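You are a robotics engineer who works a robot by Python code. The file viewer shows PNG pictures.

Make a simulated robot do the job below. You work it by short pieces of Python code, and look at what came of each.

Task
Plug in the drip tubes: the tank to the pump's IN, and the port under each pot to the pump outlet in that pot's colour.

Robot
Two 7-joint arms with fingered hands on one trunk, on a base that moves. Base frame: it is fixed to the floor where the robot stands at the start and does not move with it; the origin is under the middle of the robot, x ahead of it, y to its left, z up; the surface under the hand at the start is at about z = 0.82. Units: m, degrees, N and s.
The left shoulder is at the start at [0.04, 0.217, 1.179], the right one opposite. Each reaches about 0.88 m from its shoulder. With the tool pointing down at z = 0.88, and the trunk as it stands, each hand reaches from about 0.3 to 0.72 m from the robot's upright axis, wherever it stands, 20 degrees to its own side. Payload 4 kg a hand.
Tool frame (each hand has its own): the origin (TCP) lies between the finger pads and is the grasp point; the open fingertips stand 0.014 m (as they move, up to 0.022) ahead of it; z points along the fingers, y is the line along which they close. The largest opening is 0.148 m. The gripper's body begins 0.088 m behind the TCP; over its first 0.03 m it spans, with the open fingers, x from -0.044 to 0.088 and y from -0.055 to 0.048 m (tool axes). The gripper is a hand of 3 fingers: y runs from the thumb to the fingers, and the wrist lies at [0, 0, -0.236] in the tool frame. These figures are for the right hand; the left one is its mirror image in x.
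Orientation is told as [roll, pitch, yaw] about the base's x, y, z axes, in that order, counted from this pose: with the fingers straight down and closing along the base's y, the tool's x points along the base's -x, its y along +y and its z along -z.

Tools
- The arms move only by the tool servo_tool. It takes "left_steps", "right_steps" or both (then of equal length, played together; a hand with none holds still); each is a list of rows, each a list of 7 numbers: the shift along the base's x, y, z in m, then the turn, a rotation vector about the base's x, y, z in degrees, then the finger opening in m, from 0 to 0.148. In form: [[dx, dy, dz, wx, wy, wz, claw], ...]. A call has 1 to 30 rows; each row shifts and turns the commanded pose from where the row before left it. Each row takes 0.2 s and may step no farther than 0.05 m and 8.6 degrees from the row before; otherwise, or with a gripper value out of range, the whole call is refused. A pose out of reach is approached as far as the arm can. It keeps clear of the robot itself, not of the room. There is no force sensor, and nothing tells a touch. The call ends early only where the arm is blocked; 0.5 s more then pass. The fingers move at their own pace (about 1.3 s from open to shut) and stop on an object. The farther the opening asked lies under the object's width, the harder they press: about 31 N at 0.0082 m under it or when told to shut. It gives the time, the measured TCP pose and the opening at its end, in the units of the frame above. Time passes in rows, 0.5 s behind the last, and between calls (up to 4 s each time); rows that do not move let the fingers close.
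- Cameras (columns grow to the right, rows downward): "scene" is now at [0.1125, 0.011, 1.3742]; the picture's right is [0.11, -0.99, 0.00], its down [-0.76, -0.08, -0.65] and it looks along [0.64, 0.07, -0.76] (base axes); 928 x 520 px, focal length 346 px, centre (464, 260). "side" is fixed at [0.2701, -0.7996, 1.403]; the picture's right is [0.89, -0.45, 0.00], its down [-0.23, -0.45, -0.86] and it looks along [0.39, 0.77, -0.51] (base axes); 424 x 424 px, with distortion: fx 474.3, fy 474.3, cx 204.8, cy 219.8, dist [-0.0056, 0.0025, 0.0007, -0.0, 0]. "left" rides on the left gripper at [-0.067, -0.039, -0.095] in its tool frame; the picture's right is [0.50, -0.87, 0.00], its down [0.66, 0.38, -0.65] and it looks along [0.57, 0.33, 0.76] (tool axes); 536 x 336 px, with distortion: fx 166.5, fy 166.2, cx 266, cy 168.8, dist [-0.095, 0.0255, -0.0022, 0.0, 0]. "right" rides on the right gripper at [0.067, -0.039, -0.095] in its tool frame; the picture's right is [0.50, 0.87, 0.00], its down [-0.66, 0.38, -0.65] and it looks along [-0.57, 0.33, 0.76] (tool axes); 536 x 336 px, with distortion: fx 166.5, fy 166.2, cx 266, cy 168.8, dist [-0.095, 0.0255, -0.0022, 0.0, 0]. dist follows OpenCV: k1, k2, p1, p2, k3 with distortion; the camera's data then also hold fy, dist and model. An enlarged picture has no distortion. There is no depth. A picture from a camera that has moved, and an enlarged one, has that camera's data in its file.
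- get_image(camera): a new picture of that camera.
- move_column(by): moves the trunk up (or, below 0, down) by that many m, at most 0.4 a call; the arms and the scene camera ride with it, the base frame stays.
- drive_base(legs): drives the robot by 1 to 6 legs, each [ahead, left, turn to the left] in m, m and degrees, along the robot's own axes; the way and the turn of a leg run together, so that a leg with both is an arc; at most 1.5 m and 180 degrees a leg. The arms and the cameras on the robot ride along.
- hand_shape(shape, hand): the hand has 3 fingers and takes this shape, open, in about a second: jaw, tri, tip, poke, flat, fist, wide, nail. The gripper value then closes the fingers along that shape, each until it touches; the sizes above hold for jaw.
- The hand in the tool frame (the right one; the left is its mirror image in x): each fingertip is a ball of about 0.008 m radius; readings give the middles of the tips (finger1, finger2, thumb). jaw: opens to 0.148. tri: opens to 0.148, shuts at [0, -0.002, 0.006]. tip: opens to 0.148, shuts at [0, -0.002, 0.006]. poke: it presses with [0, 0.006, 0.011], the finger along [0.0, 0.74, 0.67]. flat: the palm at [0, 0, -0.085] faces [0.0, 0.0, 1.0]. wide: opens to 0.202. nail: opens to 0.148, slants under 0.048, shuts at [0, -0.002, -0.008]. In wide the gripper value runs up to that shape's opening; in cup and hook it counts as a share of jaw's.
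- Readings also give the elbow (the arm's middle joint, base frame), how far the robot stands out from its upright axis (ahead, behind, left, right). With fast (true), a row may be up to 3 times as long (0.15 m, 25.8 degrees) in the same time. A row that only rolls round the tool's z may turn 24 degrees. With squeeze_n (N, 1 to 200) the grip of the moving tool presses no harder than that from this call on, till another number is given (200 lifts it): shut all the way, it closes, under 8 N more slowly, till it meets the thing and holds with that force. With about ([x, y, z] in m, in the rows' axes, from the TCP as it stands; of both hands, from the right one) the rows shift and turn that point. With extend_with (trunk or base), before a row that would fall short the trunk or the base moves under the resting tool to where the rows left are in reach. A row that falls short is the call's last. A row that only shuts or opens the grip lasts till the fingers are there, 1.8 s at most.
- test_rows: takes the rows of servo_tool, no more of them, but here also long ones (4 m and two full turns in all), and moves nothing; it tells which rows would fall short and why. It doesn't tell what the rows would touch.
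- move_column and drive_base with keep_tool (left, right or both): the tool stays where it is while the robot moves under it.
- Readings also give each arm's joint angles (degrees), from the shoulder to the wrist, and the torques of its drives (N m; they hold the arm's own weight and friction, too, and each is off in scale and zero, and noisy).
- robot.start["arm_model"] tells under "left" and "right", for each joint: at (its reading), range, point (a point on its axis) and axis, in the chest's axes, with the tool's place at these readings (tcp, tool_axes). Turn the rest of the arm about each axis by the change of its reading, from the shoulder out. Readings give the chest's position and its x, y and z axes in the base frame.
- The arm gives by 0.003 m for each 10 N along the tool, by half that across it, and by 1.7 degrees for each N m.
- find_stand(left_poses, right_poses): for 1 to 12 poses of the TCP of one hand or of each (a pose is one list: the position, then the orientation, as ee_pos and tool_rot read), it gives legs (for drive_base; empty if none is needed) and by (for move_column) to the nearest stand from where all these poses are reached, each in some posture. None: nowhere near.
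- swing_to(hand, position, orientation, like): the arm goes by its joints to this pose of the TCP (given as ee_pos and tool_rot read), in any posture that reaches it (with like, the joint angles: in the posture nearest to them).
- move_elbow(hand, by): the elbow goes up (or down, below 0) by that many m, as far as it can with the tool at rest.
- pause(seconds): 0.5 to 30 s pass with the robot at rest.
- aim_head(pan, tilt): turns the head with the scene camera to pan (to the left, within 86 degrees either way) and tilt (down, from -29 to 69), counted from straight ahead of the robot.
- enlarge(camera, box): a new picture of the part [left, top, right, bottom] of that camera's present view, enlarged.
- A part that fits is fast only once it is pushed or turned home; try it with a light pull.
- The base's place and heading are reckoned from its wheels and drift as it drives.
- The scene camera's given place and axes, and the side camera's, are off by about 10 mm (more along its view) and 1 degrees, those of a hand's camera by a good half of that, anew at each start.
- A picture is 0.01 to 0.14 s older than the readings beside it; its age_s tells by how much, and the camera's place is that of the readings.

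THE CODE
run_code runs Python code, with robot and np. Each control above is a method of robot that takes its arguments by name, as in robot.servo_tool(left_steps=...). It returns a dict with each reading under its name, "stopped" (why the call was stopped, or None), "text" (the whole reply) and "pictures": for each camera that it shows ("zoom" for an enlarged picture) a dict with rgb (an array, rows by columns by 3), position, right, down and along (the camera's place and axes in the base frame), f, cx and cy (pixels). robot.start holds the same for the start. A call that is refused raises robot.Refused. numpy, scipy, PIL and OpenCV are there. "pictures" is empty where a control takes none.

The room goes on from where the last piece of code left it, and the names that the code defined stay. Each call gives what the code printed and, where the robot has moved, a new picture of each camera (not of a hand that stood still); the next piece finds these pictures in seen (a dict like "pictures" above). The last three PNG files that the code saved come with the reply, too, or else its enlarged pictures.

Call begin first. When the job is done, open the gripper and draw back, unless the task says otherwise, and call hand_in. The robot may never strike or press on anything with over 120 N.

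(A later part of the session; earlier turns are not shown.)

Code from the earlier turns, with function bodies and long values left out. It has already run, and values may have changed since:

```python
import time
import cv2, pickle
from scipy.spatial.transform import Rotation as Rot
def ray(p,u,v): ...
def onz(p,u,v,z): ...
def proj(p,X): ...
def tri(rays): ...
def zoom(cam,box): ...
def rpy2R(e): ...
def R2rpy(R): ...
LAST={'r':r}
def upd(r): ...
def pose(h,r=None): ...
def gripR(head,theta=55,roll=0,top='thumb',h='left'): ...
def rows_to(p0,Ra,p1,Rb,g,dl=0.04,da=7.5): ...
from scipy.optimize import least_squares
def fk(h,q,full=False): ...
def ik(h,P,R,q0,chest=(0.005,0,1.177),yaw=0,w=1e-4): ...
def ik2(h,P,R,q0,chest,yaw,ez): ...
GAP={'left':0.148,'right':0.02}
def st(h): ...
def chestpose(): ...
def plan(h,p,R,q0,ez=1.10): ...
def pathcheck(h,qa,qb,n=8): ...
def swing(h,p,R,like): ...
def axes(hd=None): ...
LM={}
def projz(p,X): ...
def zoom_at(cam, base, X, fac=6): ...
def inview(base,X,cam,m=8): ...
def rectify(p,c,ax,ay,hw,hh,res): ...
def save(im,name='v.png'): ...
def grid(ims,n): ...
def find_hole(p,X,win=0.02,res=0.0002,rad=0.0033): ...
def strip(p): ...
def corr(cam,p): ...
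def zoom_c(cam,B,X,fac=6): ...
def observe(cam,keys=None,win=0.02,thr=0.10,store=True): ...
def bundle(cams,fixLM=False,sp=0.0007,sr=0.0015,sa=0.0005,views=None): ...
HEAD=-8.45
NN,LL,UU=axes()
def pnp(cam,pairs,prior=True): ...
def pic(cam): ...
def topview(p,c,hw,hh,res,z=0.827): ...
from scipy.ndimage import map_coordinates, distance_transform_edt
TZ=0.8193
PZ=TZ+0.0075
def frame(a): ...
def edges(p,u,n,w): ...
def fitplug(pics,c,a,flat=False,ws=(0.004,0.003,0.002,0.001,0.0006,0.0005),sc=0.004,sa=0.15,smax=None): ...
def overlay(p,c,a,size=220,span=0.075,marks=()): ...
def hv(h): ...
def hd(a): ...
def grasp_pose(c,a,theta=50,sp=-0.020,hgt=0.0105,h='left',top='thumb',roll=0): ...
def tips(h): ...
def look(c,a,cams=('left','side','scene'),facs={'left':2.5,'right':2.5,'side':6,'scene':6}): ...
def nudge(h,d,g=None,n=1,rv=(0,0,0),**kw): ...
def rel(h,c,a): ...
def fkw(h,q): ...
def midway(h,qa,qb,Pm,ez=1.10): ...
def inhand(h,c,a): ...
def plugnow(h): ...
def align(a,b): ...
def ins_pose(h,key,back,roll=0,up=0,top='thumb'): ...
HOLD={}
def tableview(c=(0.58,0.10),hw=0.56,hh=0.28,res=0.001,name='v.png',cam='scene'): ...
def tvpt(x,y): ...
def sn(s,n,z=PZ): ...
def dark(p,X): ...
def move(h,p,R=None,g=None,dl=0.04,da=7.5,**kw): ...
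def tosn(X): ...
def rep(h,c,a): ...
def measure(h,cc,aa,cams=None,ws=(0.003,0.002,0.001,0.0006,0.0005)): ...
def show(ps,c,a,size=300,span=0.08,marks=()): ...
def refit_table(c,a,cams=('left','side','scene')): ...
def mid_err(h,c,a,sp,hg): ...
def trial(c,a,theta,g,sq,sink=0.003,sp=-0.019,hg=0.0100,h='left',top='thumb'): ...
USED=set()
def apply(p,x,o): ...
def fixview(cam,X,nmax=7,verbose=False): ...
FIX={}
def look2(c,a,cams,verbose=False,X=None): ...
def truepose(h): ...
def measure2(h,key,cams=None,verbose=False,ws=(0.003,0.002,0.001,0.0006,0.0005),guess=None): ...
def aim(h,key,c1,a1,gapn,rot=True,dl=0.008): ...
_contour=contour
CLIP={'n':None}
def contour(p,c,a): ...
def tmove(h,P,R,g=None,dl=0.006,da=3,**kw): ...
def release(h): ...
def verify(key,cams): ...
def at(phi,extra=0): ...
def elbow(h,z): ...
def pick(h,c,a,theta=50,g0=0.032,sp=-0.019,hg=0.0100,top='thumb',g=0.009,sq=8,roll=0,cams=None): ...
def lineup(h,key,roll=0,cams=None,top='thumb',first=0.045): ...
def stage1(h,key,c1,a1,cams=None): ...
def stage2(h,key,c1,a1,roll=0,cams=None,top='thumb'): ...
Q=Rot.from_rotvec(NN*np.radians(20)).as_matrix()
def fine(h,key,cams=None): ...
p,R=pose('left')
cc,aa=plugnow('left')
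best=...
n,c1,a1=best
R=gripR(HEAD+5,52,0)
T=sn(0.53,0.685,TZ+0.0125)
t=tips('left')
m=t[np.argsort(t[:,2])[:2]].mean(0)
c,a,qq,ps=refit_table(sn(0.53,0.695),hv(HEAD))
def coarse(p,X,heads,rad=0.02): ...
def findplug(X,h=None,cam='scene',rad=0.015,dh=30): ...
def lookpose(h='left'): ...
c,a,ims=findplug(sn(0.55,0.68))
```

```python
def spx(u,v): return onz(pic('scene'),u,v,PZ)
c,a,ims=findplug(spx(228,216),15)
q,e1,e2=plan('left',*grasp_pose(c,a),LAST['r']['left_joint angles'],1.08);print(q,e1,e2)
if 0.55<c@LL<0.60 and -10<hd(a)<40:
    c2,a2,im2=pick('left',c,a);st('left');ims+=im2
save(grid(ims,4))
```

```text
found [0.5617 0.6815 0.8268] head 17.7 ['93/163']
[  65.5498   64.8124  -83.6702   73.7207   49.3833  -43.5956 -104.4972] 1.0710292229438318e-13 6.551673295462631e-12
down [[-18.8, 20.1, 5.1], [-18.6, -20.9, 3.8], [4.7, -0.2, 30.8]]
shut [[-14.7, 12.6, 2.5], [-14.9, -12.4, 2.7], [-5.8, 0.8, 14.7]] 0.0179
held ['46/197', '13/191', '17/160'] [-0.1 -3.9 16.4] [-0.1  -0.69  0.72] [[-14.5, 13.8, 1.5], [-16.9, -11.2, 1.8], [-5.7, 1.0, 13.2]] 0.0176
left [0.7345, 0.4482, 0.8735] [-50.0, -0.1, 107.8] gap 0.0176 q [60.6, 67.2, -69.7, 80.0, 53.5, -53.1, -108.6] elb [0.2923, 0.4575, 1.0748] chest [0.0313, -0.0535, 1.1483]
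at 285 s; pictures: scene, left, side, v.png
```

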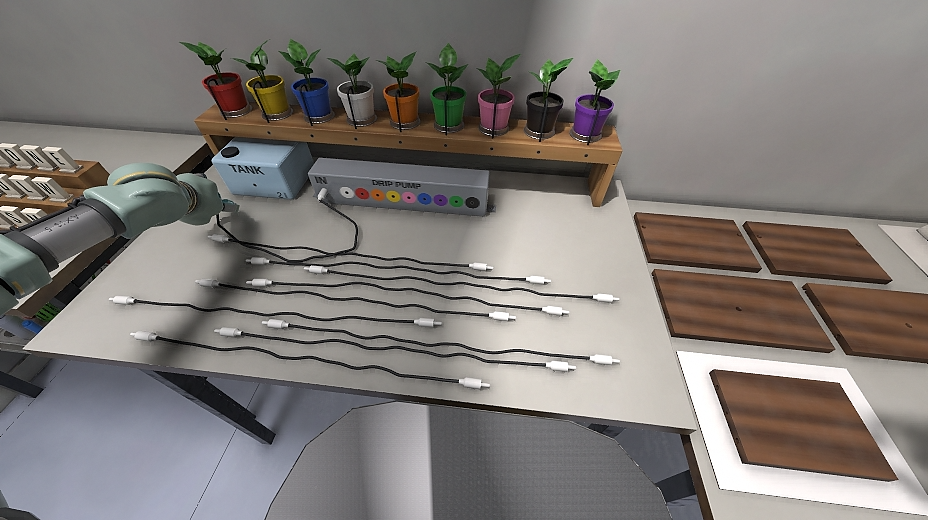

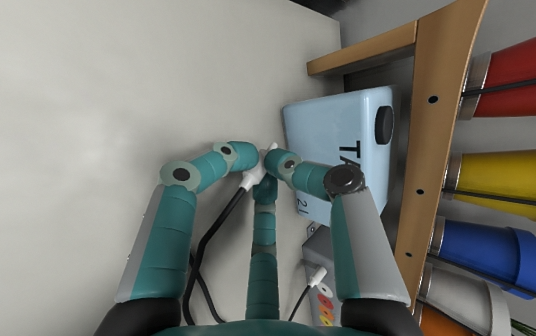

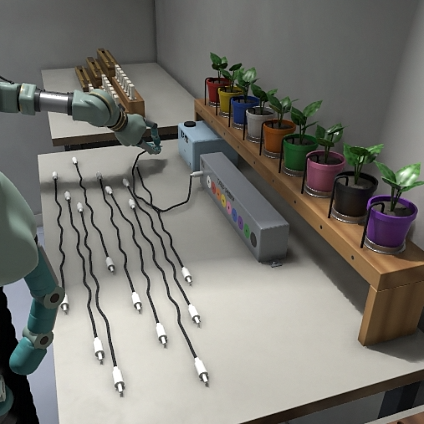

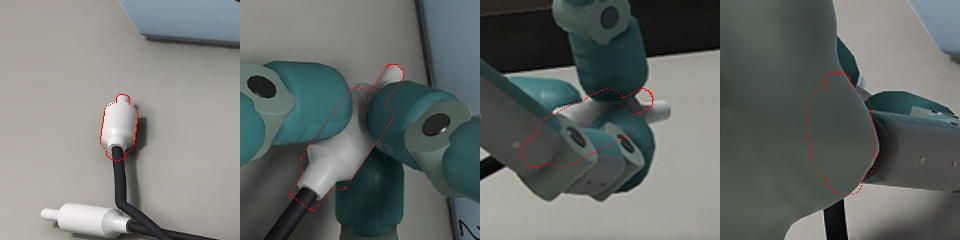

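```python
OCC={'caps':[]}
def setocc(h,tp=None):
    p,R=tp or pose(h);caps=[]
    for t,az in zip(np.array(LAST['r'][h+'_fingertips']),([150,30,-90] if h=='left' else [30,150,-90])):
        u=hv(az);z=np.array([0,0,1.]);D=t+0.018*u-0.0105*z;P=t+0.037*u-0.042*z;M=0.045*u-0.09*z
        caps+=[(t+0.0005*u,D,0.0105),(D,P,0.011),(P,M,0.0125)]
    caps.append((np.array([0,0,-0.135]),np.array([0,0,-0.2]),0.05))
    OCC['caps']=[(p+R@a,p+R@b,r) for a,b,r in caps]
def contour(p,c,a):
    pts,u,n=_contour(p,c,a);ok=np.ones(len(pts),bool)
    if CLIP['n'] is not None: ok&=(c@NN+pts[:,0]*(a@NN))<CLIP['n']+np.where(pts[:,0]<=0.0001,0.01,-0.0005)
    if OCC['caps'] and len(pts):
        e1,e2=frame(a);X=c+pts@np.stack([a,e1,e2],1).T;o=p['position'];D=X-o;L=np.linalg.norm(D,axis=1);D/=L[:,None]
        for A,B_,r in OCC['caps']:
            for t in np.linspace(0,1,int(np.linalg.norm(B_-A)/(r*0.4))+2):
                v=A+(B_-A)*t-o;tt=D@v;ok&=~((v@v-tt*tt<r*r)&(tt<L+0.001)&(tt>0.02))
    return pts[ok],u[ok],n[ok]
def edges(p,u,n,w):
    if '_c' not in p:
        im=cv2.GaussianBlur(p['rgb'].astype(np.float32),(0,0),0.8);p['_c']=[np.ascontiguousarray(im[...,i]) for i in range(3)]
    t=np.arange(-w-3,w+3.01,0.5);X=u[:,None,:]+t[None,:,None]*n[:,None,:];co=[X[...,1]-0.5,X[...,0]-0.5]
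    I=np.stack([map_coordinates(ch,co,order=1,mode='nearest') for ch in p['_c']],-1)
    D=I[:,4:-8]-I[:,8:-4];G=np.linalg.norm(D,axis=-1)/1.73;ins=I[:,:-12];tt=t[6:-6]
    sat=(ins.max(-1)-ins.min(-1))/(ins.max(-1)+1)
    sc=np.sqrt(G)*np.where(D[...,0]>0,1,0.6)*(sat<0.14)*(ins.min(-1)>62)*np.exp(-0.5*(tt/(0.8*w))**2)
    j=sc.argmax(1);ar=np.arange(len(u))
    for _ in range(3):
        jl=np.clip(j-1,0,len(tt)-1);jr=np.clip(j+1,0,len(tt)-1)
        j=np.where(G[ar,jl]>G[ar,j],jl,np.where(G[ar,jr]>G[ar,j],jr,j))
    return tt[j],(G[ar,j]>7)&(sc.max(1)>0)
def score(qq): 
    v=np.array([[int(y) for y in x.split('/')] for x in qq]);return (v[:,0]-0.3*v[:,1]).sum()
def multifit(ps,c,a,starts,ws=(0.002,0.0012,0.0007,0.0005),**kw):
    e1,e2=frame(a);res=[]
    for ds,du,dp in starts:
        aa=a+np.radians(dp)*e2;aa/=np.linalg.norm(aa);c1,a1,qq=fitplug(ps,c+ds*1e-3*a+du*1e-3*e2,aa,ws=ws,**kw);res.append((score(qq),c1,a1,qq))
    res.sort(key=lambda t:-t[0]);return res[0][1:]
WIDE=[(0,0,0),(3,0,0),(-3,0,0),(6,0,0),(1,2,5),(1,-2,-5),(4,-2,-5),(4,2,5)]
def measure2(h,key,cams=None,guess=None,starts=None,quiet=False):
    cc,aa=guess or plugnow(h);ps=look2(cc,aa,cams or (h,'side','scene'),False,LM[key])
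    p,R=truepose(h);setocc(h,(p,R))
    if guess is None: cc,aa=p+R@HOLD[h][0],R@HOLD[h][1]
    if starts: c1,a1,qq=multifit(ps,cc,aa,starts)
    else: c1,a1,qq=fitplug(ps,cc,aa,ws=(0.0015,0.001,0.0006,0.0005))
    HOLD[h]=(R.T@(c1-p),R.T@a1);t=c1+0.0138*a1-LM[key]
    Q['qq']=qq;Q['slip']=np.linalg.norm(c1-cc);Q['ang']=np.degrees(np.arccos(min(1,a1@aa)))
    print('tip n,l,u',np.round([t@NN*1e3,t@LL*1e3,t[2]*1e3],1),'yaw,pitch',np.round([hd(a1)-HEAD,np.degrees(np.arcsin(a1[2]))],1),qq,'slip',np.round((c1-cc)@np.array([NN,LL,UU]).T*1e3,1),'%.1fdeg'%Q['ang'],'gap',LAST['r'][h+'_finger_gap'],'fix',len(FIX[h][2]))
    return c1,a1,ps
Q={}
HOLD['left']=(np.array([0,-0.005,0.021]),np.array([0,-0.643,0.766]))
Pi,Ri=ins_pose('left','tank',0.055,roll=6,up=0.003);move('left',Pi,Ri,dl=0.02,da=4);st('left')
t0=time.time();c1,a1,ps=measure2('left','tank',starts=WIDE);print(time.time()-t0,rel('left',c1,a1))
save(grid(show(ps,c1,a1,330,0.07),3))
```

```text
left [0.7424, 0.4126, 0.8745] [-50.0, -5.8, 81.7] gap 0.0176 q [63.8, 68.8, -75.1, 75.8, 74.5, -34.4, -156.2] elb [0.2892, 0.4638, 1.0858] chest [0.0312, -0.0535, 1.1483]
tip n,l,u [-40.9   3.1   1.6] yaw,pitch [ 0.5 -4.5] ['74/119', '95/131', '77/101'] slip [-0.4 -0.8 -3.4] 4.4deg gap 0.0176 fix 6
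22.883908987045288 [[-20.4, 11.5, 5.1], [-20.3, -13.4, 2.8], [-12.2, -1.6, 16.8]]
at 287 s; pictures: scene, left, side, v.png
```

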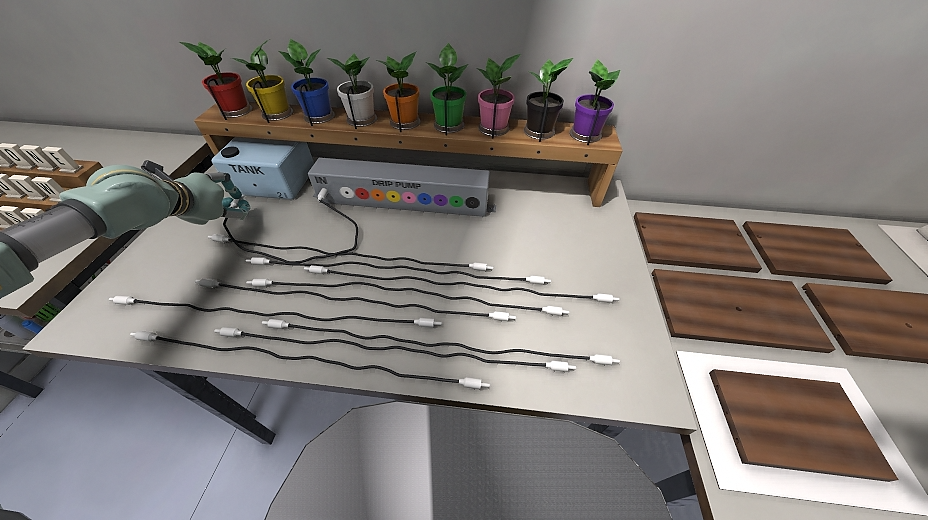

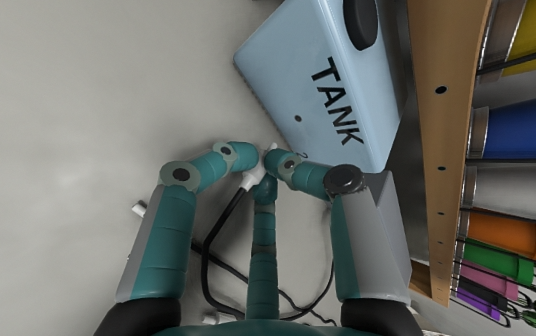

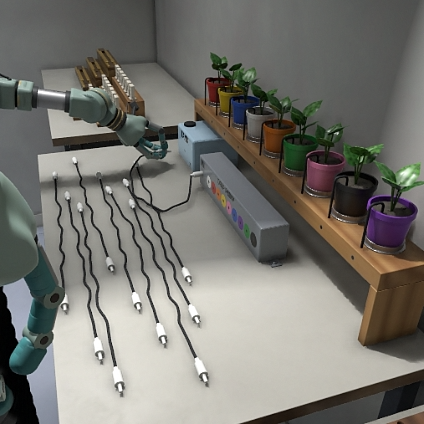

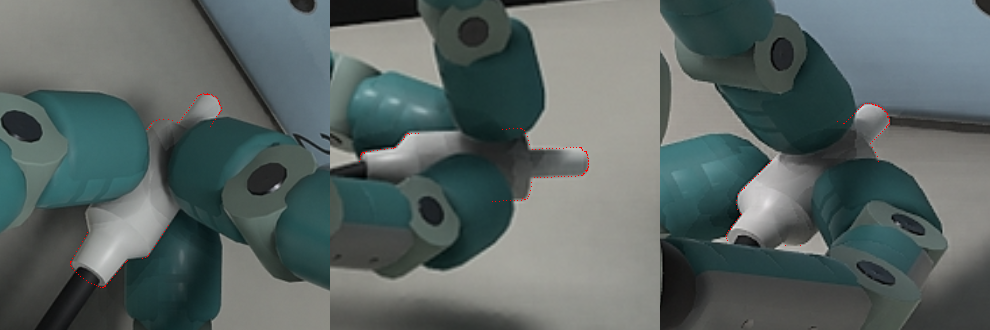

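```python
def frac(x): a,b=map(int,x.split('/'));return a/max(b,1)
def fine(h,key,c1,a1,cams=None):
    for i in range(4):
        aim(h,key,c1,a1,0.004)
        c1,a1,ps=measure2(h,key,cams);t=c1+0.0138*a1-LM[key]
        fr=sorted(frac(x) for x in Q['qq'] if int(x.split('/')[1])>25)
        if Q['slip']>0.0022 or Q['ang']>3.5 or len(fr)<2 or fr[-2]<0.42:
            save(grid(show(ps,c1,a1,330,0.065,[LM[key]]),3));raise RuntimeError('doubtful fit')
        if np.hypot(t@LL,t[2])<0.0008 and a1@NN>np.cos(np.radians(2.5)): break
    return c1,a1,show(ps,c1,a1,240,0.065,[LM[key]])
p,R=truepose('left');Qr=Rot.from_rotvec(NN*np.radians(4)).as_matrix()
c1,a1,ims=fine('left','tank',c1,a1);st('left');save(grid(ims,3))
```

```text
tip n,l,u [-3.7 -1.2 -3. ] yaw,pitch [ 0.6 -0.4] ['94/117', '22/135', '11/126'] slip [-1.  -0.5  0.3] 0.6deg gap 0.0166 fix 4
Traceback (most recent call last):
  File "code62", line 13, in <module>
    c1,a1,ims=fine('left','tank',c1,a1);st('left');save(grid(ims,3))
              ~~~~^^^^^^^^^^^^^^^^^^^^^
  File "code62", line 9, in fine
    save(grid(show(ps,c1,a1,330,0.065,[LM[key]]),3));raise RuntimeError('doubtful fit')
                                                     ^^^^^^^^^^^^^^^^^^^^^^^^^^^^^^^^^^
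RuntimeError: doubtful fit
at 288 s; pictures: scene, left, side, v.png
```

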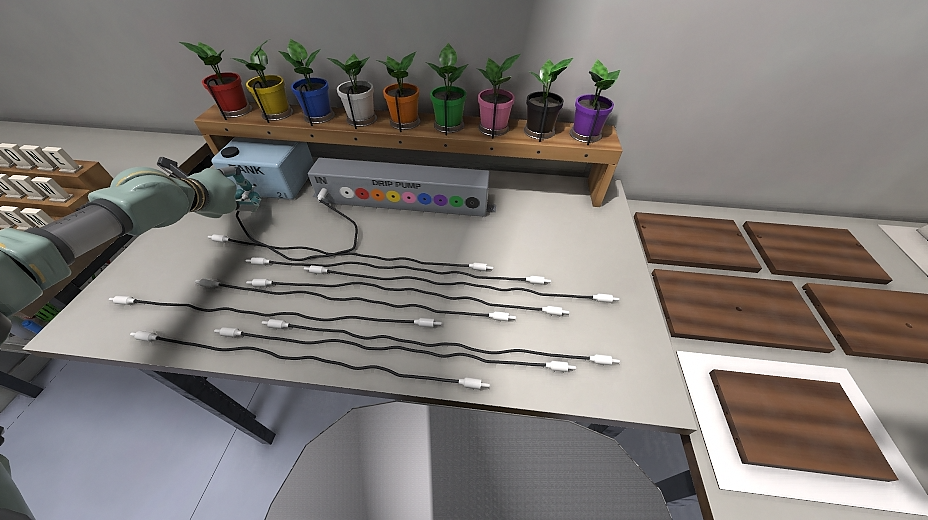

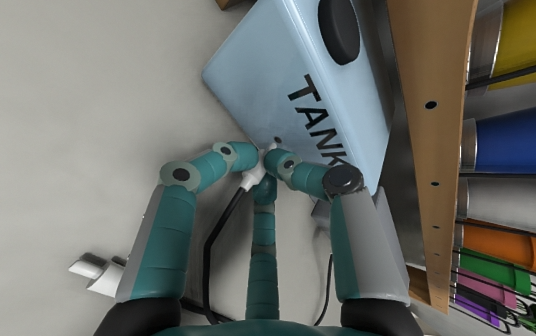

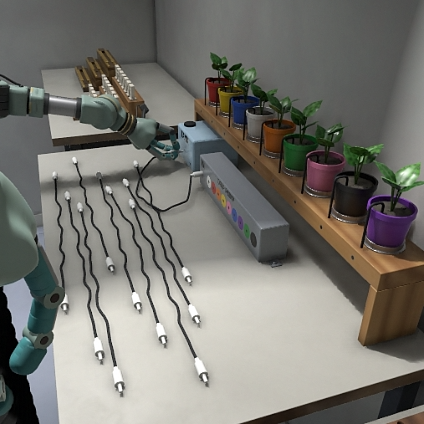

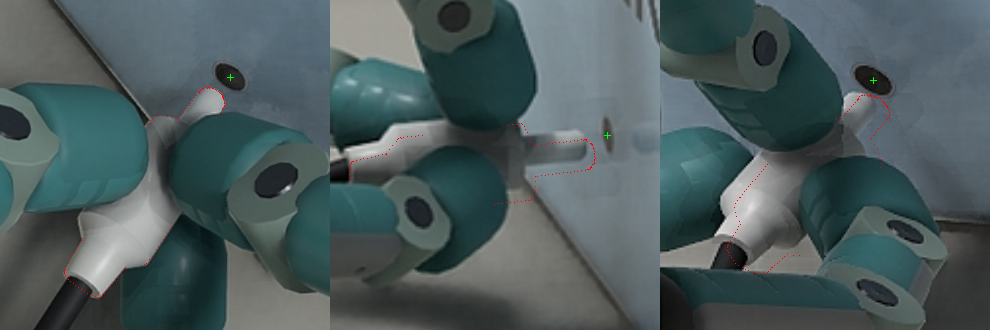

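```python
def holeobs(cam,X,nmax=7):
    B=robot.get_image(camera=cam)['pictures'][cam];Bc=corr(cam,B)
    keys=[k for k in sorted(LM,key=lambda k:np.linalg.norm(LM[k]-X)) if k not in USED and inview(Bc,LM[k],cam,14)]
    obs=[];cache=[];win=0.005;o=Bc['position']
    for k in keys[:nmax+6]:
        z=None
        for zc in cache:
            uv=proj(zc,[LM[k]+a*LL*(win+.006)+b*UU*(win+.006) for a in(-1,1) for b in(-1,1)])
            if (uv>2).all() and (uv<np.array(zc['rgb'].shape[1::-1])-2).all(): z=zc;break
        if z is None: z=zoom_c(cam,B,LM[k],6 if np.linalg.norm(LM[k]-o)>0.2 else 3.5);cache.append(z)
        Y,s,im=find_hole(z,LM[k],win)
        if s>(0.22 if k=='Pblack' else 0.29): obs.append((k,(Y-o)/np.linalg.norm(Y-o)))
        if len(obs)>=nmax: break
    return B,o,obs
def measure2(h,key,cams=None,starts=None,sc=0.0006,sa=0.02,guess=None):
    cams=cams or (h,'side','scene')
    if guess is not None: HOLD[h]=inhand(h,*guess);sc,sa=0.003,0.1
    p0,Rr=pose(h);ct0,at0=HOLD[h];cc,aa=p0+Rr@ct0,Rr@at0
    B,o,obs=holeobs(h,LM[key]);ph=zoom_c(h,B,cc-0.004*aa,3);others=look2(cc,aa,cams[1:],False,LM[key])
    LMs=np.array([LM[k] for k,_ in obs]).reshape(-1,3);Ds=np.array([d for _,d in obs]).reshape(-1,3)
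    def holes(x): return (np.cross(LMs-o-x[:3],Rot.from_rotvec(x[3:6]).apply(Ds))/0.00012).ravel() if len(obs) else np.zeros(0)
    x0=least_squares(lambda x:np.r_[holes(x),x[:3]/0.001,x[3:]/0.002],np.zeros(6),loss='soft_l1',x_scale=[1e-3]*3+[2e-3]*3).x
    rayd=LM[key]-o;rayd/=np.linalg.norm(rayd)
    def world(x,c,a):
        Rm=Rot.from_rotvec(x[3:6]).as_matrix();return o+Rm@(c-o)+x[:3],Rm@a
    def run(x,c,a,ws):
        # c,a: plug in the frame of the hand's reading
        for w in ws:
            e1,e2=frame(a);data=[];cw,aw=world(x,c,a);Rm=Rot.from_rotvec(x[3:6]).as_matrix()
            for i,p in enumerate([ph]+others):
                if i==0: setocc(h,(p0,Rr))
                elif i==1: setocc(h,(o+Rm@(p0-o)+x[:3],Rm@Rr))
                ci,ai=(c,a) if i==0 else (cw,aw);pts,u,n=contour(p,ci,ai);k=p['f']/((ci-p['position'])@p['along'])
                if len(pts)<3: data.append((i,p,pts,u,n,k,0));continue
                t,ok=edges(p,u,n,max(2,int(w*k)));data.append((i,p,pts[ok],(u+t[:,None]*n)[ok],n[ok],k,len(ok)))
            def get(y):
                a2=a+y[9]*e1+y[10]*e2;return x+y[:6],c+y[6:9],a2/np.linalg.norm(a2)
            def f(y):
                x2,c2,a2=get(y);cw,aw=world(x2,c2,a2);r=[]
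                for i,p,pts,ue,n,k,_ in data:
                    if len(pts)==0: continue
                    ci,ai=(c2,a2) if i==0 else (cw,aw);f1,f2=frame(ai);e=((proj(p,ci+pts@np.stack([ai,f1,f2],1).T)-ue)*n).sum(1)/k/(w*0.35)
                    r.append(np.sign(e)*np.sqrt(np.log1p(e*e))*0.6)
                hh=holes(x2)*min(1,0.0005/w*1.5);hh=np.sign(hh)*np.sqrt(2*(np.sqrt(1+hh*hh)-1))
                return np.r_[np.concatenate(r),hh,x2[:3]/0.0015,x2[3:]/0.002,(c2-cc)/sc,(a2-aa)/sa]
            s=least_squares(f,np.zeros(11),x_scale=[1e-3]*3+[2e-3]*3+[1e-3]*3+[0.03]*2,max_nfev=8);x,c,a=get(s.x)
        q=[];j=0
        for d in data:
            r=s.fun[j:j+len(d[2])];j+=len(d[2]);q.append('%d/%d'%((np.abs(r)<0.6*np.sqrt(np.log1p((0.0003/(w*0.35))**2))).sum(),d[6]))
        return score(q),x,c,a,q
    res=[];e1,e2=frame(aa)
    if starts:
        sc,sa=0.003,0.1
        for ds,du,dp in starts:
            a=aa+np.radians(dp)*e2;res.append(run(x0,cc+ds*1e-3*aa+du*1e-3*e2,a/np.linalg.norm(a),(0.002,0.0012,0.0007,0.0005)))
            if min(frac(x) for x in res[-1][4] if int(x.split('/')[1])>25)>0.62: break
    else:
        for dl in (0,0.002,-0.002):
            res.append(run(x0+np.r_[dl*rayd,0,0,0],cc,aa,(0.0015,0.001,0.0006,0.0005)))
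            if min(frac(x) for x in res[-1][4] if int(x.split('/')[1])>25)>0.58: break
    res.sort(key=lambda t:-t[0]);_,x,c,a,qq=res[0];FIX[h]=(x,o,[k for k,_ in obs])
    HOLD[h]=inhand(h,c,a);c1,a1=world(x,c,a);setocc(h,truepose(h));t=c1+0.0138*a1-LM[key]
    Q['qq']=qq;Q['slip']=np.linalg.norm(c-cc);Q['ang']=np.degrees(np.arccos(min(1,a@aa)));Q['hres']=np.linalg.norm(holes(x).reshape(-1,3),axis=1)*0.12
    print('tip n,l,u',np.round([t@NN*1e3,t@LL*1e3,t[2]*1e3],1),'yaw,pitch',np.round([hd(a1)-HEAD,np.degrees(np.arcsin(a1[2]))],1),qq,'slip %.1fmm %.1fdeg'%(Q['slip']*1e3,Q['ang']),'gap',LAST['r'][h+'_finger_gap'],'fix',np.round(x[:3]*1e3,1),len(obs),'own' if key in FIX[h][2] else '','%.2f'%(Q['hres'].max() if len(obs) else 0))
    return c1,a1,[apply(ph,x,o)]+others
t0=time.time();c1,a1,ps=measure2('left','tank');print(time.time()-t0,FIX['left'],Q['hres'])
save(grid(show(ps,c1,a1,330,0.065,[LM['tank']]),3))
```

```text
tip n,l,u [-4.9 -0.2 -1.4] yaw,pitch [ 0.1 -1.4] ['91/117', '105/138', '70/120'] slip 1.8mm 0.9deg gap 0.0166 fix [2.1 0.  1.3] 4 own 0.24
20.343236684799194 (array([ 0.0021,  0.    ,  0.0013,  0.002 ,  0.0029, -0.0003]), array([0.7359, 0.4709, 0.961 ]), ['tank', 'Syellow', 'Sblue', 'Swhite']) [0.1002 0.2363 0.0648 0.0211]
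at 288 s; pictures: v.png
```

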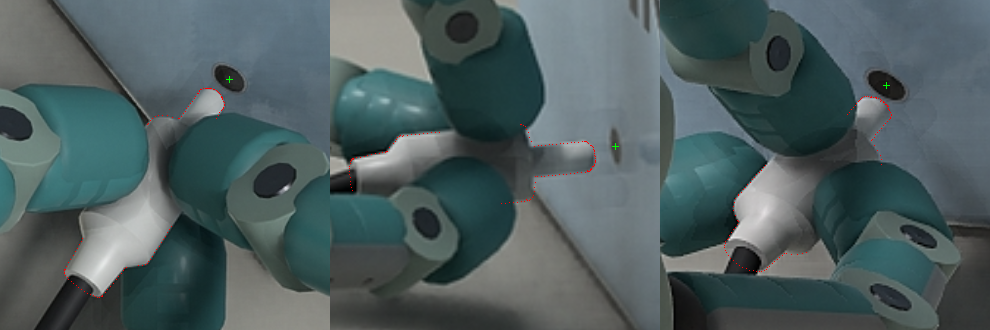

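```python
c1,a1,ims=fine('left','tank',c1,a1)
c1,a1,im2=stage1('left','tank',c1,a1);st('left');save(grid(ims+im2,3))
```

```text
tip n,l,u [-3.8 -0.1 -0.4] yaw,pitch [-0.5  0. ] ['95/119', '100/138', '73/123'] slip 0.7mm 0.1deg gap 0.0166 fix [ 1.2  0.4 -0. ] 5 own 0.14
tip n,l,u [8.2 0.3 0.4] yaw,pitch [-0.3  0.7] ['52/68', '36/75', '41/65'] slip 1.0mm 0.8deg gap 0.0166 fix [1.1 1.1 0.3] 4  0.06
want depth 9.5
left [0.7901, 0.4025, 0.8699] [-55.7, -6.3, 81.5] gap 0.0166 q [63.6, 61.4, -74.4, 64.0, 76.4, -25.4, -166.7] elb [0.3189, 0.4335, 1.0661] chest [0.0308, -0.0536, 1.1483]
at 292 s; pictures: scene, left, side, v.png
```

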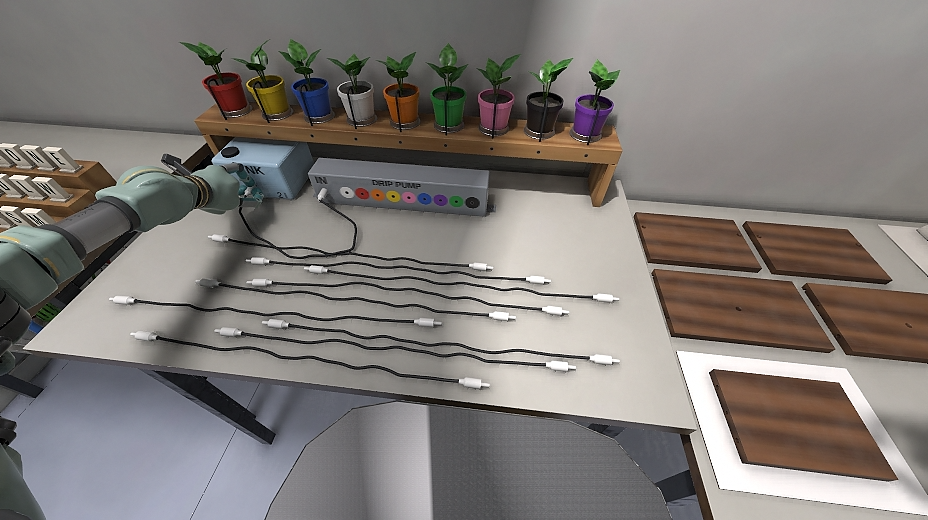

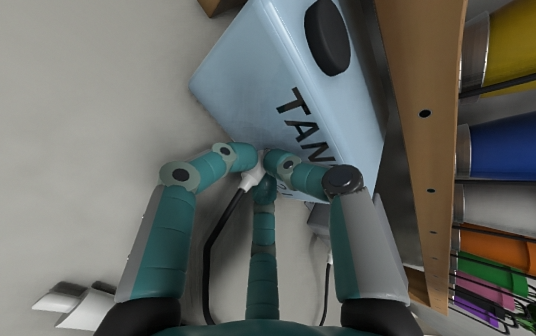

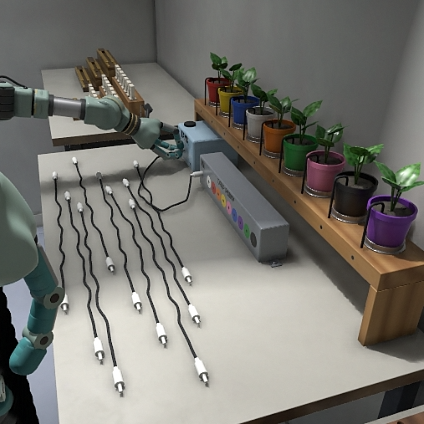

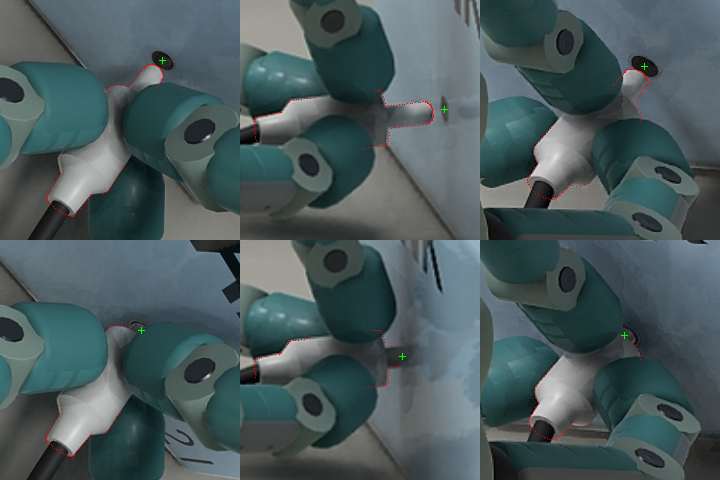

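```python
def depthfit(h,key,cams):
    CLIP['n']=LM[key]@NN;ps=look2(LM[key],NN,cams)
    if h: setocc(h,truepose(h))
    else: OCC['caps']=[]
    best=None
    for d in (0,-0.004):
        c1,a1,qq=fitplug(ps,LM[key]+d*NN,NN,ws=(0.002,0.001,0.0006,0.0005));n=score(qq)
        if best is None or n>best[0]: best=(n,c1,a1,qq)
    return (*best[1:],ps)
def verify(key,cams,h='left'):
    c1,a1,qq,ps=depthfit(h if h in cams else None,key,cams);t=c1-LM[key]
    print('VERIFY',key,'shoulder n,l,u mm',np.round([t@NN*1e3,t@LL*1e3,t[2]*1e3],2),'yaw,pitch',np.round([hd(a1)-HEAD,np.degrees(np.arcsin(a1[2]))],1),qq)
    ims=show(ps,c1,a1,220,0.06);CLIP['n']=None;return t@NN,ims
def stage2(h,key,c1,a1,roll=0,cams=None,top='thumb'):
    CLIP['n']=LM[key]@NN;d0=(c1-LM[key])@NN;cams=cams or (h,'side','scene')
    nudge(h,[0,0,0],g=0.022);nudge(h,-0.006*NN,g=0.026,n=2)
    R=gripR(HEAD,60,roll,top,h);upv=Rot.from_rotvec(NN*np.radians(roll)).apply(UU)
    mid=np.array([0,0.0055,0.005]) if top=='thumb' else np.array([(0.0048 if h=='left' else -0.0048),-0.00275,0.005])
    c1,a1,ps=measure2(h,key,cams,guess=(LM[key]+d0*NN,NN))
    d0=(c1-LM[key])@NN
    if d0<-0.0115 or max(frac(x) for x in Q['qq'])<0.45: save(grid(show(ps,c1,a1),3));raise RuntimeError('plug not in the hole')
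    tmove(h,LM[key]+(d0-0.035)*NN-0.001*upv-R@mid,R)
    nudge(h,[0,0,0],g=0.0,squeeze_n=15)
    push=-d0-0.0042+0.008
    nudge(h,NN*push,n=int(push/0.0012)+1)
    for i in range(4):
        c1,a1,qq,ps=depthfit(h,key,cams);d=(c1-LM[key])@NN;print('push',round(push*1e3,1),'shoulder',round(d*1e3,2),qq,rel(h,c1,a1),LAST['r'][h+'_finger_gap'])
        if d>-0.0012 or i==3: break
        nudge(h,NN*0.0025,n=3);push+=0.0025
    ims=show(ps,c1,a1,220,0.06)
    release(h);d,im2=verify(key,cams,h)
    return d,ims+im2
d,ims=stage2('left','tank',c1,a1,roll=12);st('left')
lookpose()
def withtv(ims,**kw):
    tv=tableview(**kw);g=np.hstack(ims) if ims else tv[:0]
    if g.shape[1]>tv.shape[1]: g=cv2.resize(g,None,fx=tv.shape[1]/g.shape[1],fy=tv.shape[1]/g.shape[1],interpolation=cv2.INTER_AREA)[:,:tv.shape[1]]
    save(np.vstack([tv,np.pad(g,((0,0),(0,tv.shape[1]-g.shape[1]),(0,0)))]))
withtv(ims,c=(0.58,0.10),hw=0.52,hh=0.22,res=0.001)
```

```text
tip n,l,u [ 8.5  0.5 -0.2] yaw,pitch [0.2 1.4] ['61/102', '66/112', '78/93'] slip 1.4mm 1.4deg gap 0.0255 fix [ 1.3 -0.1  0.6] 4  0.14
push 9.1 shoulder -4.68 ['28/53', '55/72', '25/44'] [[-35.4, 9.8, 0.5], [-34.7, -7.0, -1.9], [-28.7, -2.3, 11.5]] 0.0079
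push 11.6 shoulder -4.51 ['24/53', '54/71', '32/44'] [[-35.2, 9.8, 0.9], [-34.5, -7.1, -1.6], [-28.3, -2.4, 11.7]] 0.008
push 14.1 shoulder -4.21 ['27/57', '54/72', '35/54'] [[-33.4, 10.4, 1.2], [-33.4, -7.9, -3.3], [-26.3, -2.5, 12.1]] 0.0086
push 16.6 shoulder -3.86 ['42/55', '44/70', '37/56'] [[-33.3, 8.1, 2.8], [-33.0, -10.4, -1.6], [-25.8, -3.9, 13.8]] 0.0082
VERIFY tank shoulder n,l,u mm [-3.81  0.26 -0.39] yaw,pitch [-0.6  0.9] ['82/124', '110/146', '72/109']
left [0.7553, 0.4069, 0.8766] [-60.2, -11.9, 81.6] gap 0.02 q [52.9, 67.8, -65.4, 77.9, 47.1, -24.7, -143.9] elb [0.2792, 0.4599, 1.0597] chest [0.0301, -0.0518, 1.1479]
at 308 s; pictures: scene, left, side, v.png
```

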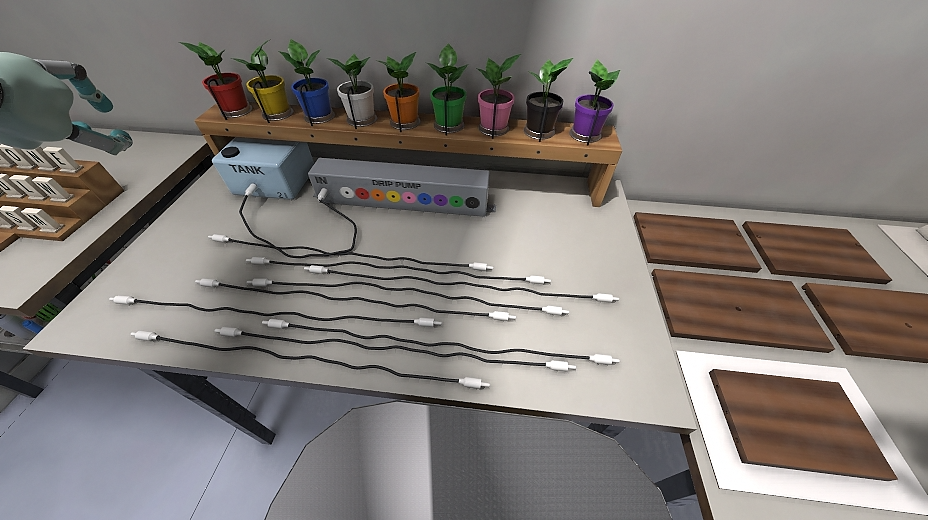

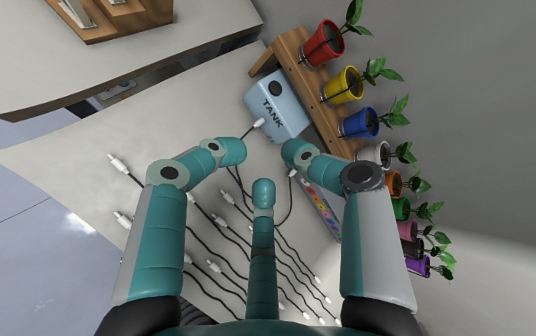

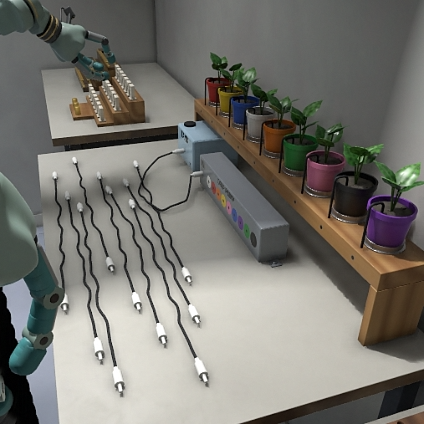

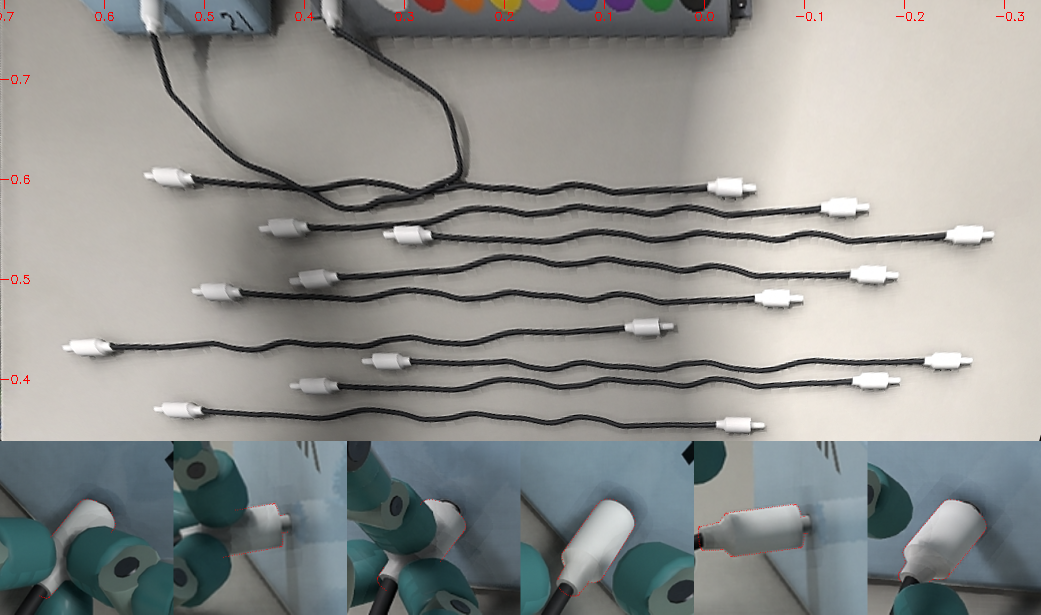

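```python
def force(h,tau0):
    q=np.array(LAST['r'][h+'_joint angles']);p,_,_=fkw(h,q);J=[]
    for i in range(7):
        d=np.zeros(7);d[i]=0.01;J.append((fkw(h,q+d)[0]-p)/np.radians(0.01))
    J=np.array(J);w=np.array([1,1,1.3,1.3,4,4,4.])[:,None]
    F=np.linalg.lstsq(J*w,(np.array(LAST['r'][h+'_joint torques'])-tau0)*w[:,0],rcond=None)[0];return np.round([F@NN,F@LL,F[2]],1)
def wiggle(h,r,adv=0.0,n=8):
    pts=[np.zeros(3)]+[r*(np.cos(t)*LL+np.sin(t)*UU)+NN*adv*(i+1)/(n+1) for i,t in enumerate(np.linspace(0,2*np.pi,n+1))]+[NN*adv]
    rows=[[*map(float,b-a),0,0,0,float(GAP[h])] for a,b in zip(pts[:-1],pts[1:])]
    r=upd(robot.servo_tool(**{h+'_steps':rows}))
    if r['stopped']: print('STOPPED',r['stopped'])
key='tank';R=gripR(HEAD,60,12);upv=Rot.from_rotvec(NN*np.radians(12)).apply(UU);mid=np.array([0,0.0055,0.005]);d0=-0.0038
Pp=LM[key]+(d0-0.0325)*NN-0.001*upv-R@mid
move('left',Pp-0.03*NN+0.035*UU,R,0.026);move('left',Pp-0.012*NN+0.004*UU,R,0.026,dl=0.01)
c1,a1,ps=measure2('left',key,guess=(LM[key]+d0*NN,NN));tmove('left',Pp,R);st('left')
tau0=np.array(LAST['r']['left_joint torques'])
nudge('left',[0,0,0],g=0.0,squeeze_n=8)
def stat(h,key,tau0):
    c1,a1,qq,ps=depthfit(h,key,(h,'side','scene'));d=(c1-LM[key])@NN
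    print('shoulder %.2f'%(d*1e3),np.round([hd(a1)-HEAD,np.degrees(np.arcsin(a1[2]))],1),qq,rel(h,c1,a1),LAST['r'][h+'_finger_gap'],'F',force(h,tau0));return d,show(ps,c1,a1,220,0.06)
d,ims=stat('left',key,tau0)
nudge('left',NN*0.007,n=6);d,im2=stat('left',key,tau0);ims+=im2
if d<-0.0012:
    wiggle('left',0.002,0.001);d,im2=stat('left',key,tau0);ims+=im2
save(grid(ims,3))
```

```text
tip n,l,u [10.2 -0.1  0.1] yaw,pitch [-0.7  1.3] ['100/183', '94/210', '69/167'] slip 1.5mm 1.5deg gap 0.0251 fix [1.5 0.8 0.4] 5  0.07
left [0.776, 0.4051, 0.8656] [-60.0, -12.2, 81.9] gap 0.0251 q [56.3, 64.0, -69.1, 71.5, 49.2, -22.6, -147.6] elb [0.3007, 0.4478, 1.054] chest [0.0303, -0.0528, 1.146]
shoulder -3.94 [-1.1  2.3] ['46/53', '62/81', '30/53'] [[-33.5, 8.6, 1.6], [-33.5, -11.0, -2.7], [-23.0, -3.7, 14.4]] 0.0096 F [-0.7  0.6  1.3]
shoulder -3.78 [-2.8  3.5] ['45/56', '56/74', '36/54'] [[-32.9, 10.1, 2.3], [-31.8, -10.0, -1.9], [-22.3, -2.7, 13.7]] 0.0101 F [18.   3.  -2.7]
shoulder 0.17 [-2.2  3.1] ['34/56', '43/67', '36/53'] [[-33.5, 9.7, 1.7], [-32.7, -10.5, -2.3], [-23.3, -3.3, 13.3]] 0.0101 F [ 7.   0.7 -1.2]
at 318 s; pictures: scene, left, side, v.png
```

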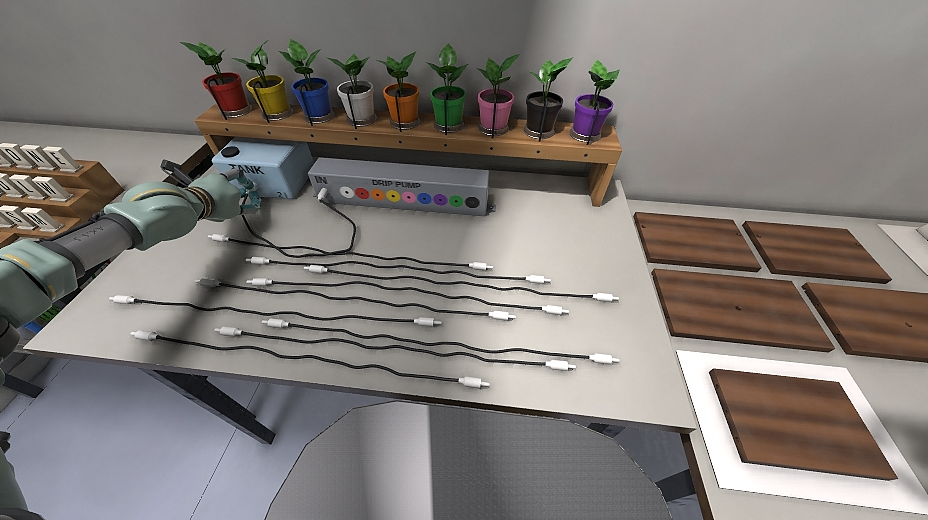

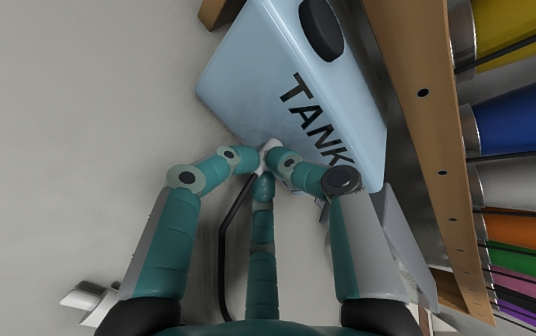

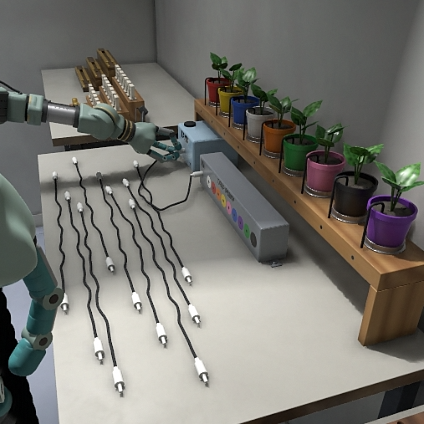

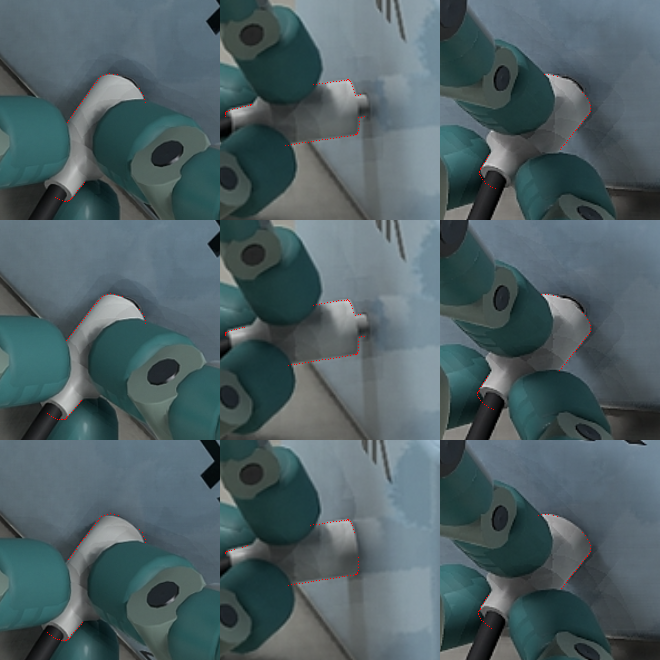

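```python
nudge('left',-NN*0.004,n=3);d,ims=stat('left',key,tau0)
nudge('left',-NN*0.002,n=2);d,im2=stat('left',key,tau0)
nudge('left',[0,0,0],g=0.020);nudge('left',-NN*0.03+UU*0.012,n=4)
d,im3=verify('tank',('left','side','scene'))
lookpose();save(grid(im2+im3,6))
```

```text
shoulder 0.22 [-2.   2.9] ['40/54', '46/71', '35/48'] [[-34.4, 8.6, 4.0], [-33.8, -10.9, -1.4], [-24.9, -4.0, 15.6]] 0.0101 F [ 2.6  0.5 -0.2]
shoulder 0.09 [-1.2  3. ] ['35/54', '36/59', '35/54'] [[-34.7, 8.0, 3.2], [-34.6, -11.2, -0.8], [-26.1, -4.3, 14.3]] 0.0094 F [-3.6 -0.4 -0.2]
VERIFY tank shoulder n,l,u mm [ 0.64  0.19 -0.32] yaw,pitch [-0.7  1.3] ['92/127', '107/142', '92/130']
at 326 s; pictures: scene, left, side, v.png
```

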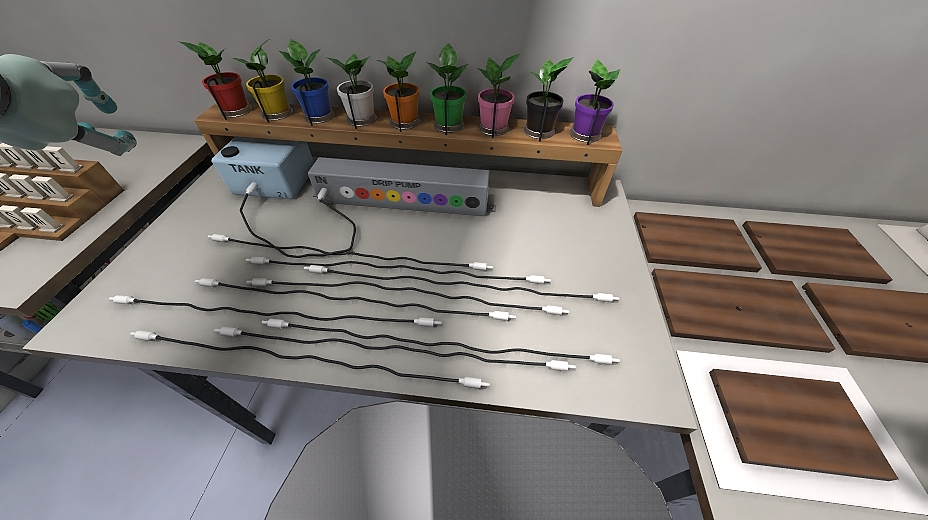

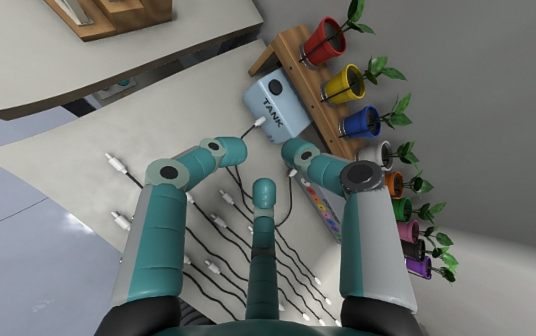

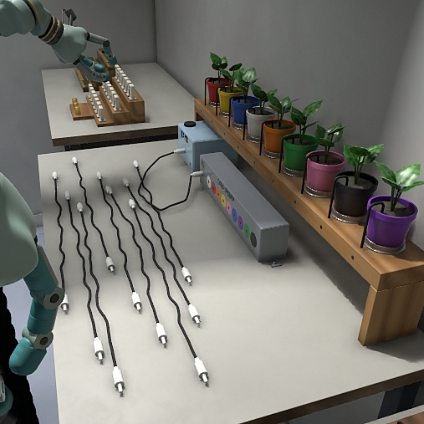

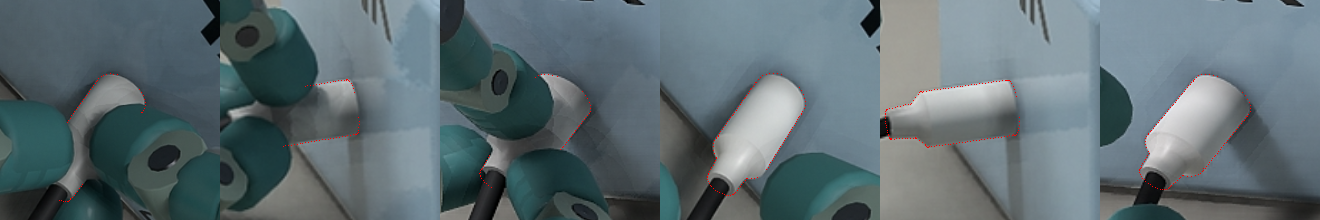

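```python
def stage2(h,key,c1,a1,roll=0,cams=None,top='thumb'):
    CLIP['n']=LM[key]@NN;d0=(c1-LM[key])@NN;cams=cams or (h,'side','scene')
    nudge(h,[0,0,0],g=0.022);nudge(h,-0.006*NN,g=0.025,n=2)
    R=gripR(HEAD,60,roll,top,h);upv=Rot.from_rotvec(NN*np.radians(roll)).apply(UU)
    mid=np.array([0,0.0055,0.005]) if top=='thumb' else np.array([(0.0048 if h=='left' else -0.0048),-0.00275,0.005])
    c1,a1,ps=measure2(h,key,cams,guess=(LM[key]+d0*NN,NN))
    d0=(c1-LM[key])@NN
    if d0<-0.0115 or max(frac(x) for x in Q['qq'])<0.45: save(grid(show(ps,c1,a1),3));raise RuntimeError('plug not in the hole')
    tmove(h,LM[key]+(d0-0.0325)*NN-0.0005*upv-R@mid,R)
    return pushhome(h,key,d0,cams)
def pushhome(h,key,d0,cams):
    tau0=np.array(LAST['r'][h+'_joint torques'])
    nudge(h,[0,0,0],g=0.0,squeeze_n=8)
    push=-d0-0.004+0.0065
    nudge(h,NN*push+0.0007*UU,n=int(push/0.0012)+1);F=force(h,tau0)
    for i in range(3):
        wiggle(h,0.002,0.001 if i==0 else 0.002)
        c1,a1,qq,ps=depthfit(h,key,cams);d=(c1-LM[key])@NN
        print('shoulder %.2f'%(d*1e3),np.round([hd(a1)-HEAD,np.degrees(np.arcsin(a1[2]))],1),qq,rel(h,c1,a1),LAST['r'][h+'_finger_gap'],'F',F,force(h,tau0))
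        if d>-0.0012: break
    ims=show(ps,c1,a1,220,0.06)
    F=force(h,tau0);back=float(np.clip((F[0]+2.5)/2.2,3,9))*1e-3
    nudge(h,-NN*back,n=4);print('pull',force(h,tau0))
    nudge(h,[0,0,0],g=0.020);nudge(h,-NN*0.03+UU*0.012,n=4)
    d,im2=verify(key,cams,h)
    return d,ims[:2]+im2
def pick(h,c,a,theta=50,g0=0.032,sp=-0.019,hg=0.0100,top='thumb',g=0.009,sq=8,roll=0):
    CLIP['n']=None
    P,R=grasp_pose(c,a,theta=theta,sp=sp+0.002,hgt=hg+0.002,h=h,top=top,roll=roll)
    move(h,P+[0,0,0.045]-0.01*a,R,g0)
    move(h,P+[0,0,0.012],R,g0,dl=0.012);e1=mid_err(h,c,a,sp,hg+0.012-0.0002)
    nudge(h,[0,0,-0.005]+0.5*e1,n=2)
    e=mid_err(h,c,a,sp,hg);e0=np.array([0,0,-0.007])+0.5*e1
    nudge(h,0.5*(e+e0),n=3);print('down',rel(h,c,a))
    nudge(h,[0,0,-0.0015*(g0-0.024)/0.008],g=min(0.024,g0-0.003),squeeze_n=sq)
    nudge(h,[0,0,-0.003],g=g,n=3);nudge(h,[0,0,0],n=3);print('shut',rel(h,c,a),LAST['r'][h+'_finger_gap'])
    HOLD[h]=(np.array([-0.0005,-0.005,0.021]),np.array([0,-np.cos(np.radians(theta+1)),np.sin(np.radians(theta+1))]))
    nudge(h,[0,0,0.012]-0.002*a,n=4);nudge(h,[0,0,0.035]-0.004*a,n=4)
    cc,aa=plugnow(h);setocc(h);ps=look(cc,aa,(h,));c2,a2,qq=multifit(ps,cc,aa,[(0,0,0),(3,0,0),(-3,0,0)],sc=0.002,sa=0.05)
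    gp=LAST['r'][h+'_finger_gap'];print('held',qq,np.round(np.array(inhand(h,c2,a2)[0])*1e3,1),rel(h,c2,a2),gp)
    ims=show(ps,c2,a2,240,0.07)
    if gp<0.012 or frac(qq[0])<0.4: save(ims[0]);raise RuntimeError('not held?')
    return ims
c,a,ims=findplug(spx(605,298),-98)
P,R=grasp_pose(c,a);q,e1,e2=plan('left',P+[0,0,0.10],R,[80,7,-109,81,-62,40,-53],1.09);print(q,e1,e2,plan('left',P,R,q,1.03))
pathcheck('left',LAST['r']['left_joint angles'],q,6)
```

```text
found [-0.2752  0.5445  0.8268] head -98.2 ['149/192']
[ 80.3677   6.6523 -85.6783  79.972  -94.5112  51.6165 -38.4864] 8.459761032879692e-16 1.1081406820980884e-13 (array([ 70.9739,   5.1384, -89.007 ,  73.4958, -93.7704,  45.1345, -46.0657]), np.float64(1.6488624003237187e-11), np.float64(2.622318014421736e-09))
  tcp [0.595 0.412 1.122] z [ 0.77  0.17 -0.62] elb [0.2  0.51 1.16]
  tcp [0.725 0.3   1.176] z [ 0.98 -0.01 -0.22] elb [0.29 0.47 1.13]
  tcp [0.766 0.114 1.222] z [ 0.91 -0.39  0.15] elb [0.37 0.4  1.11]
  tcp [ 0.705 -0.103  1.201] z [ 0.54 -0.81  0.21] elb [0.42 0.31 1.1 ]
  tcp [ 0.587 -0.268  1.09 ] z [ 0.07 -0.99 -0.12] elb [0.45 0.22 1.09]
  tcp [ 0.501 -0.334  0.941] z [-0.11 -0.76 -0.64] elb [0.45 0.12 1.09]
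at 326 s; pictures: 1280_zoom.png, 1281_zoom.png, 1282_zoom.png
```

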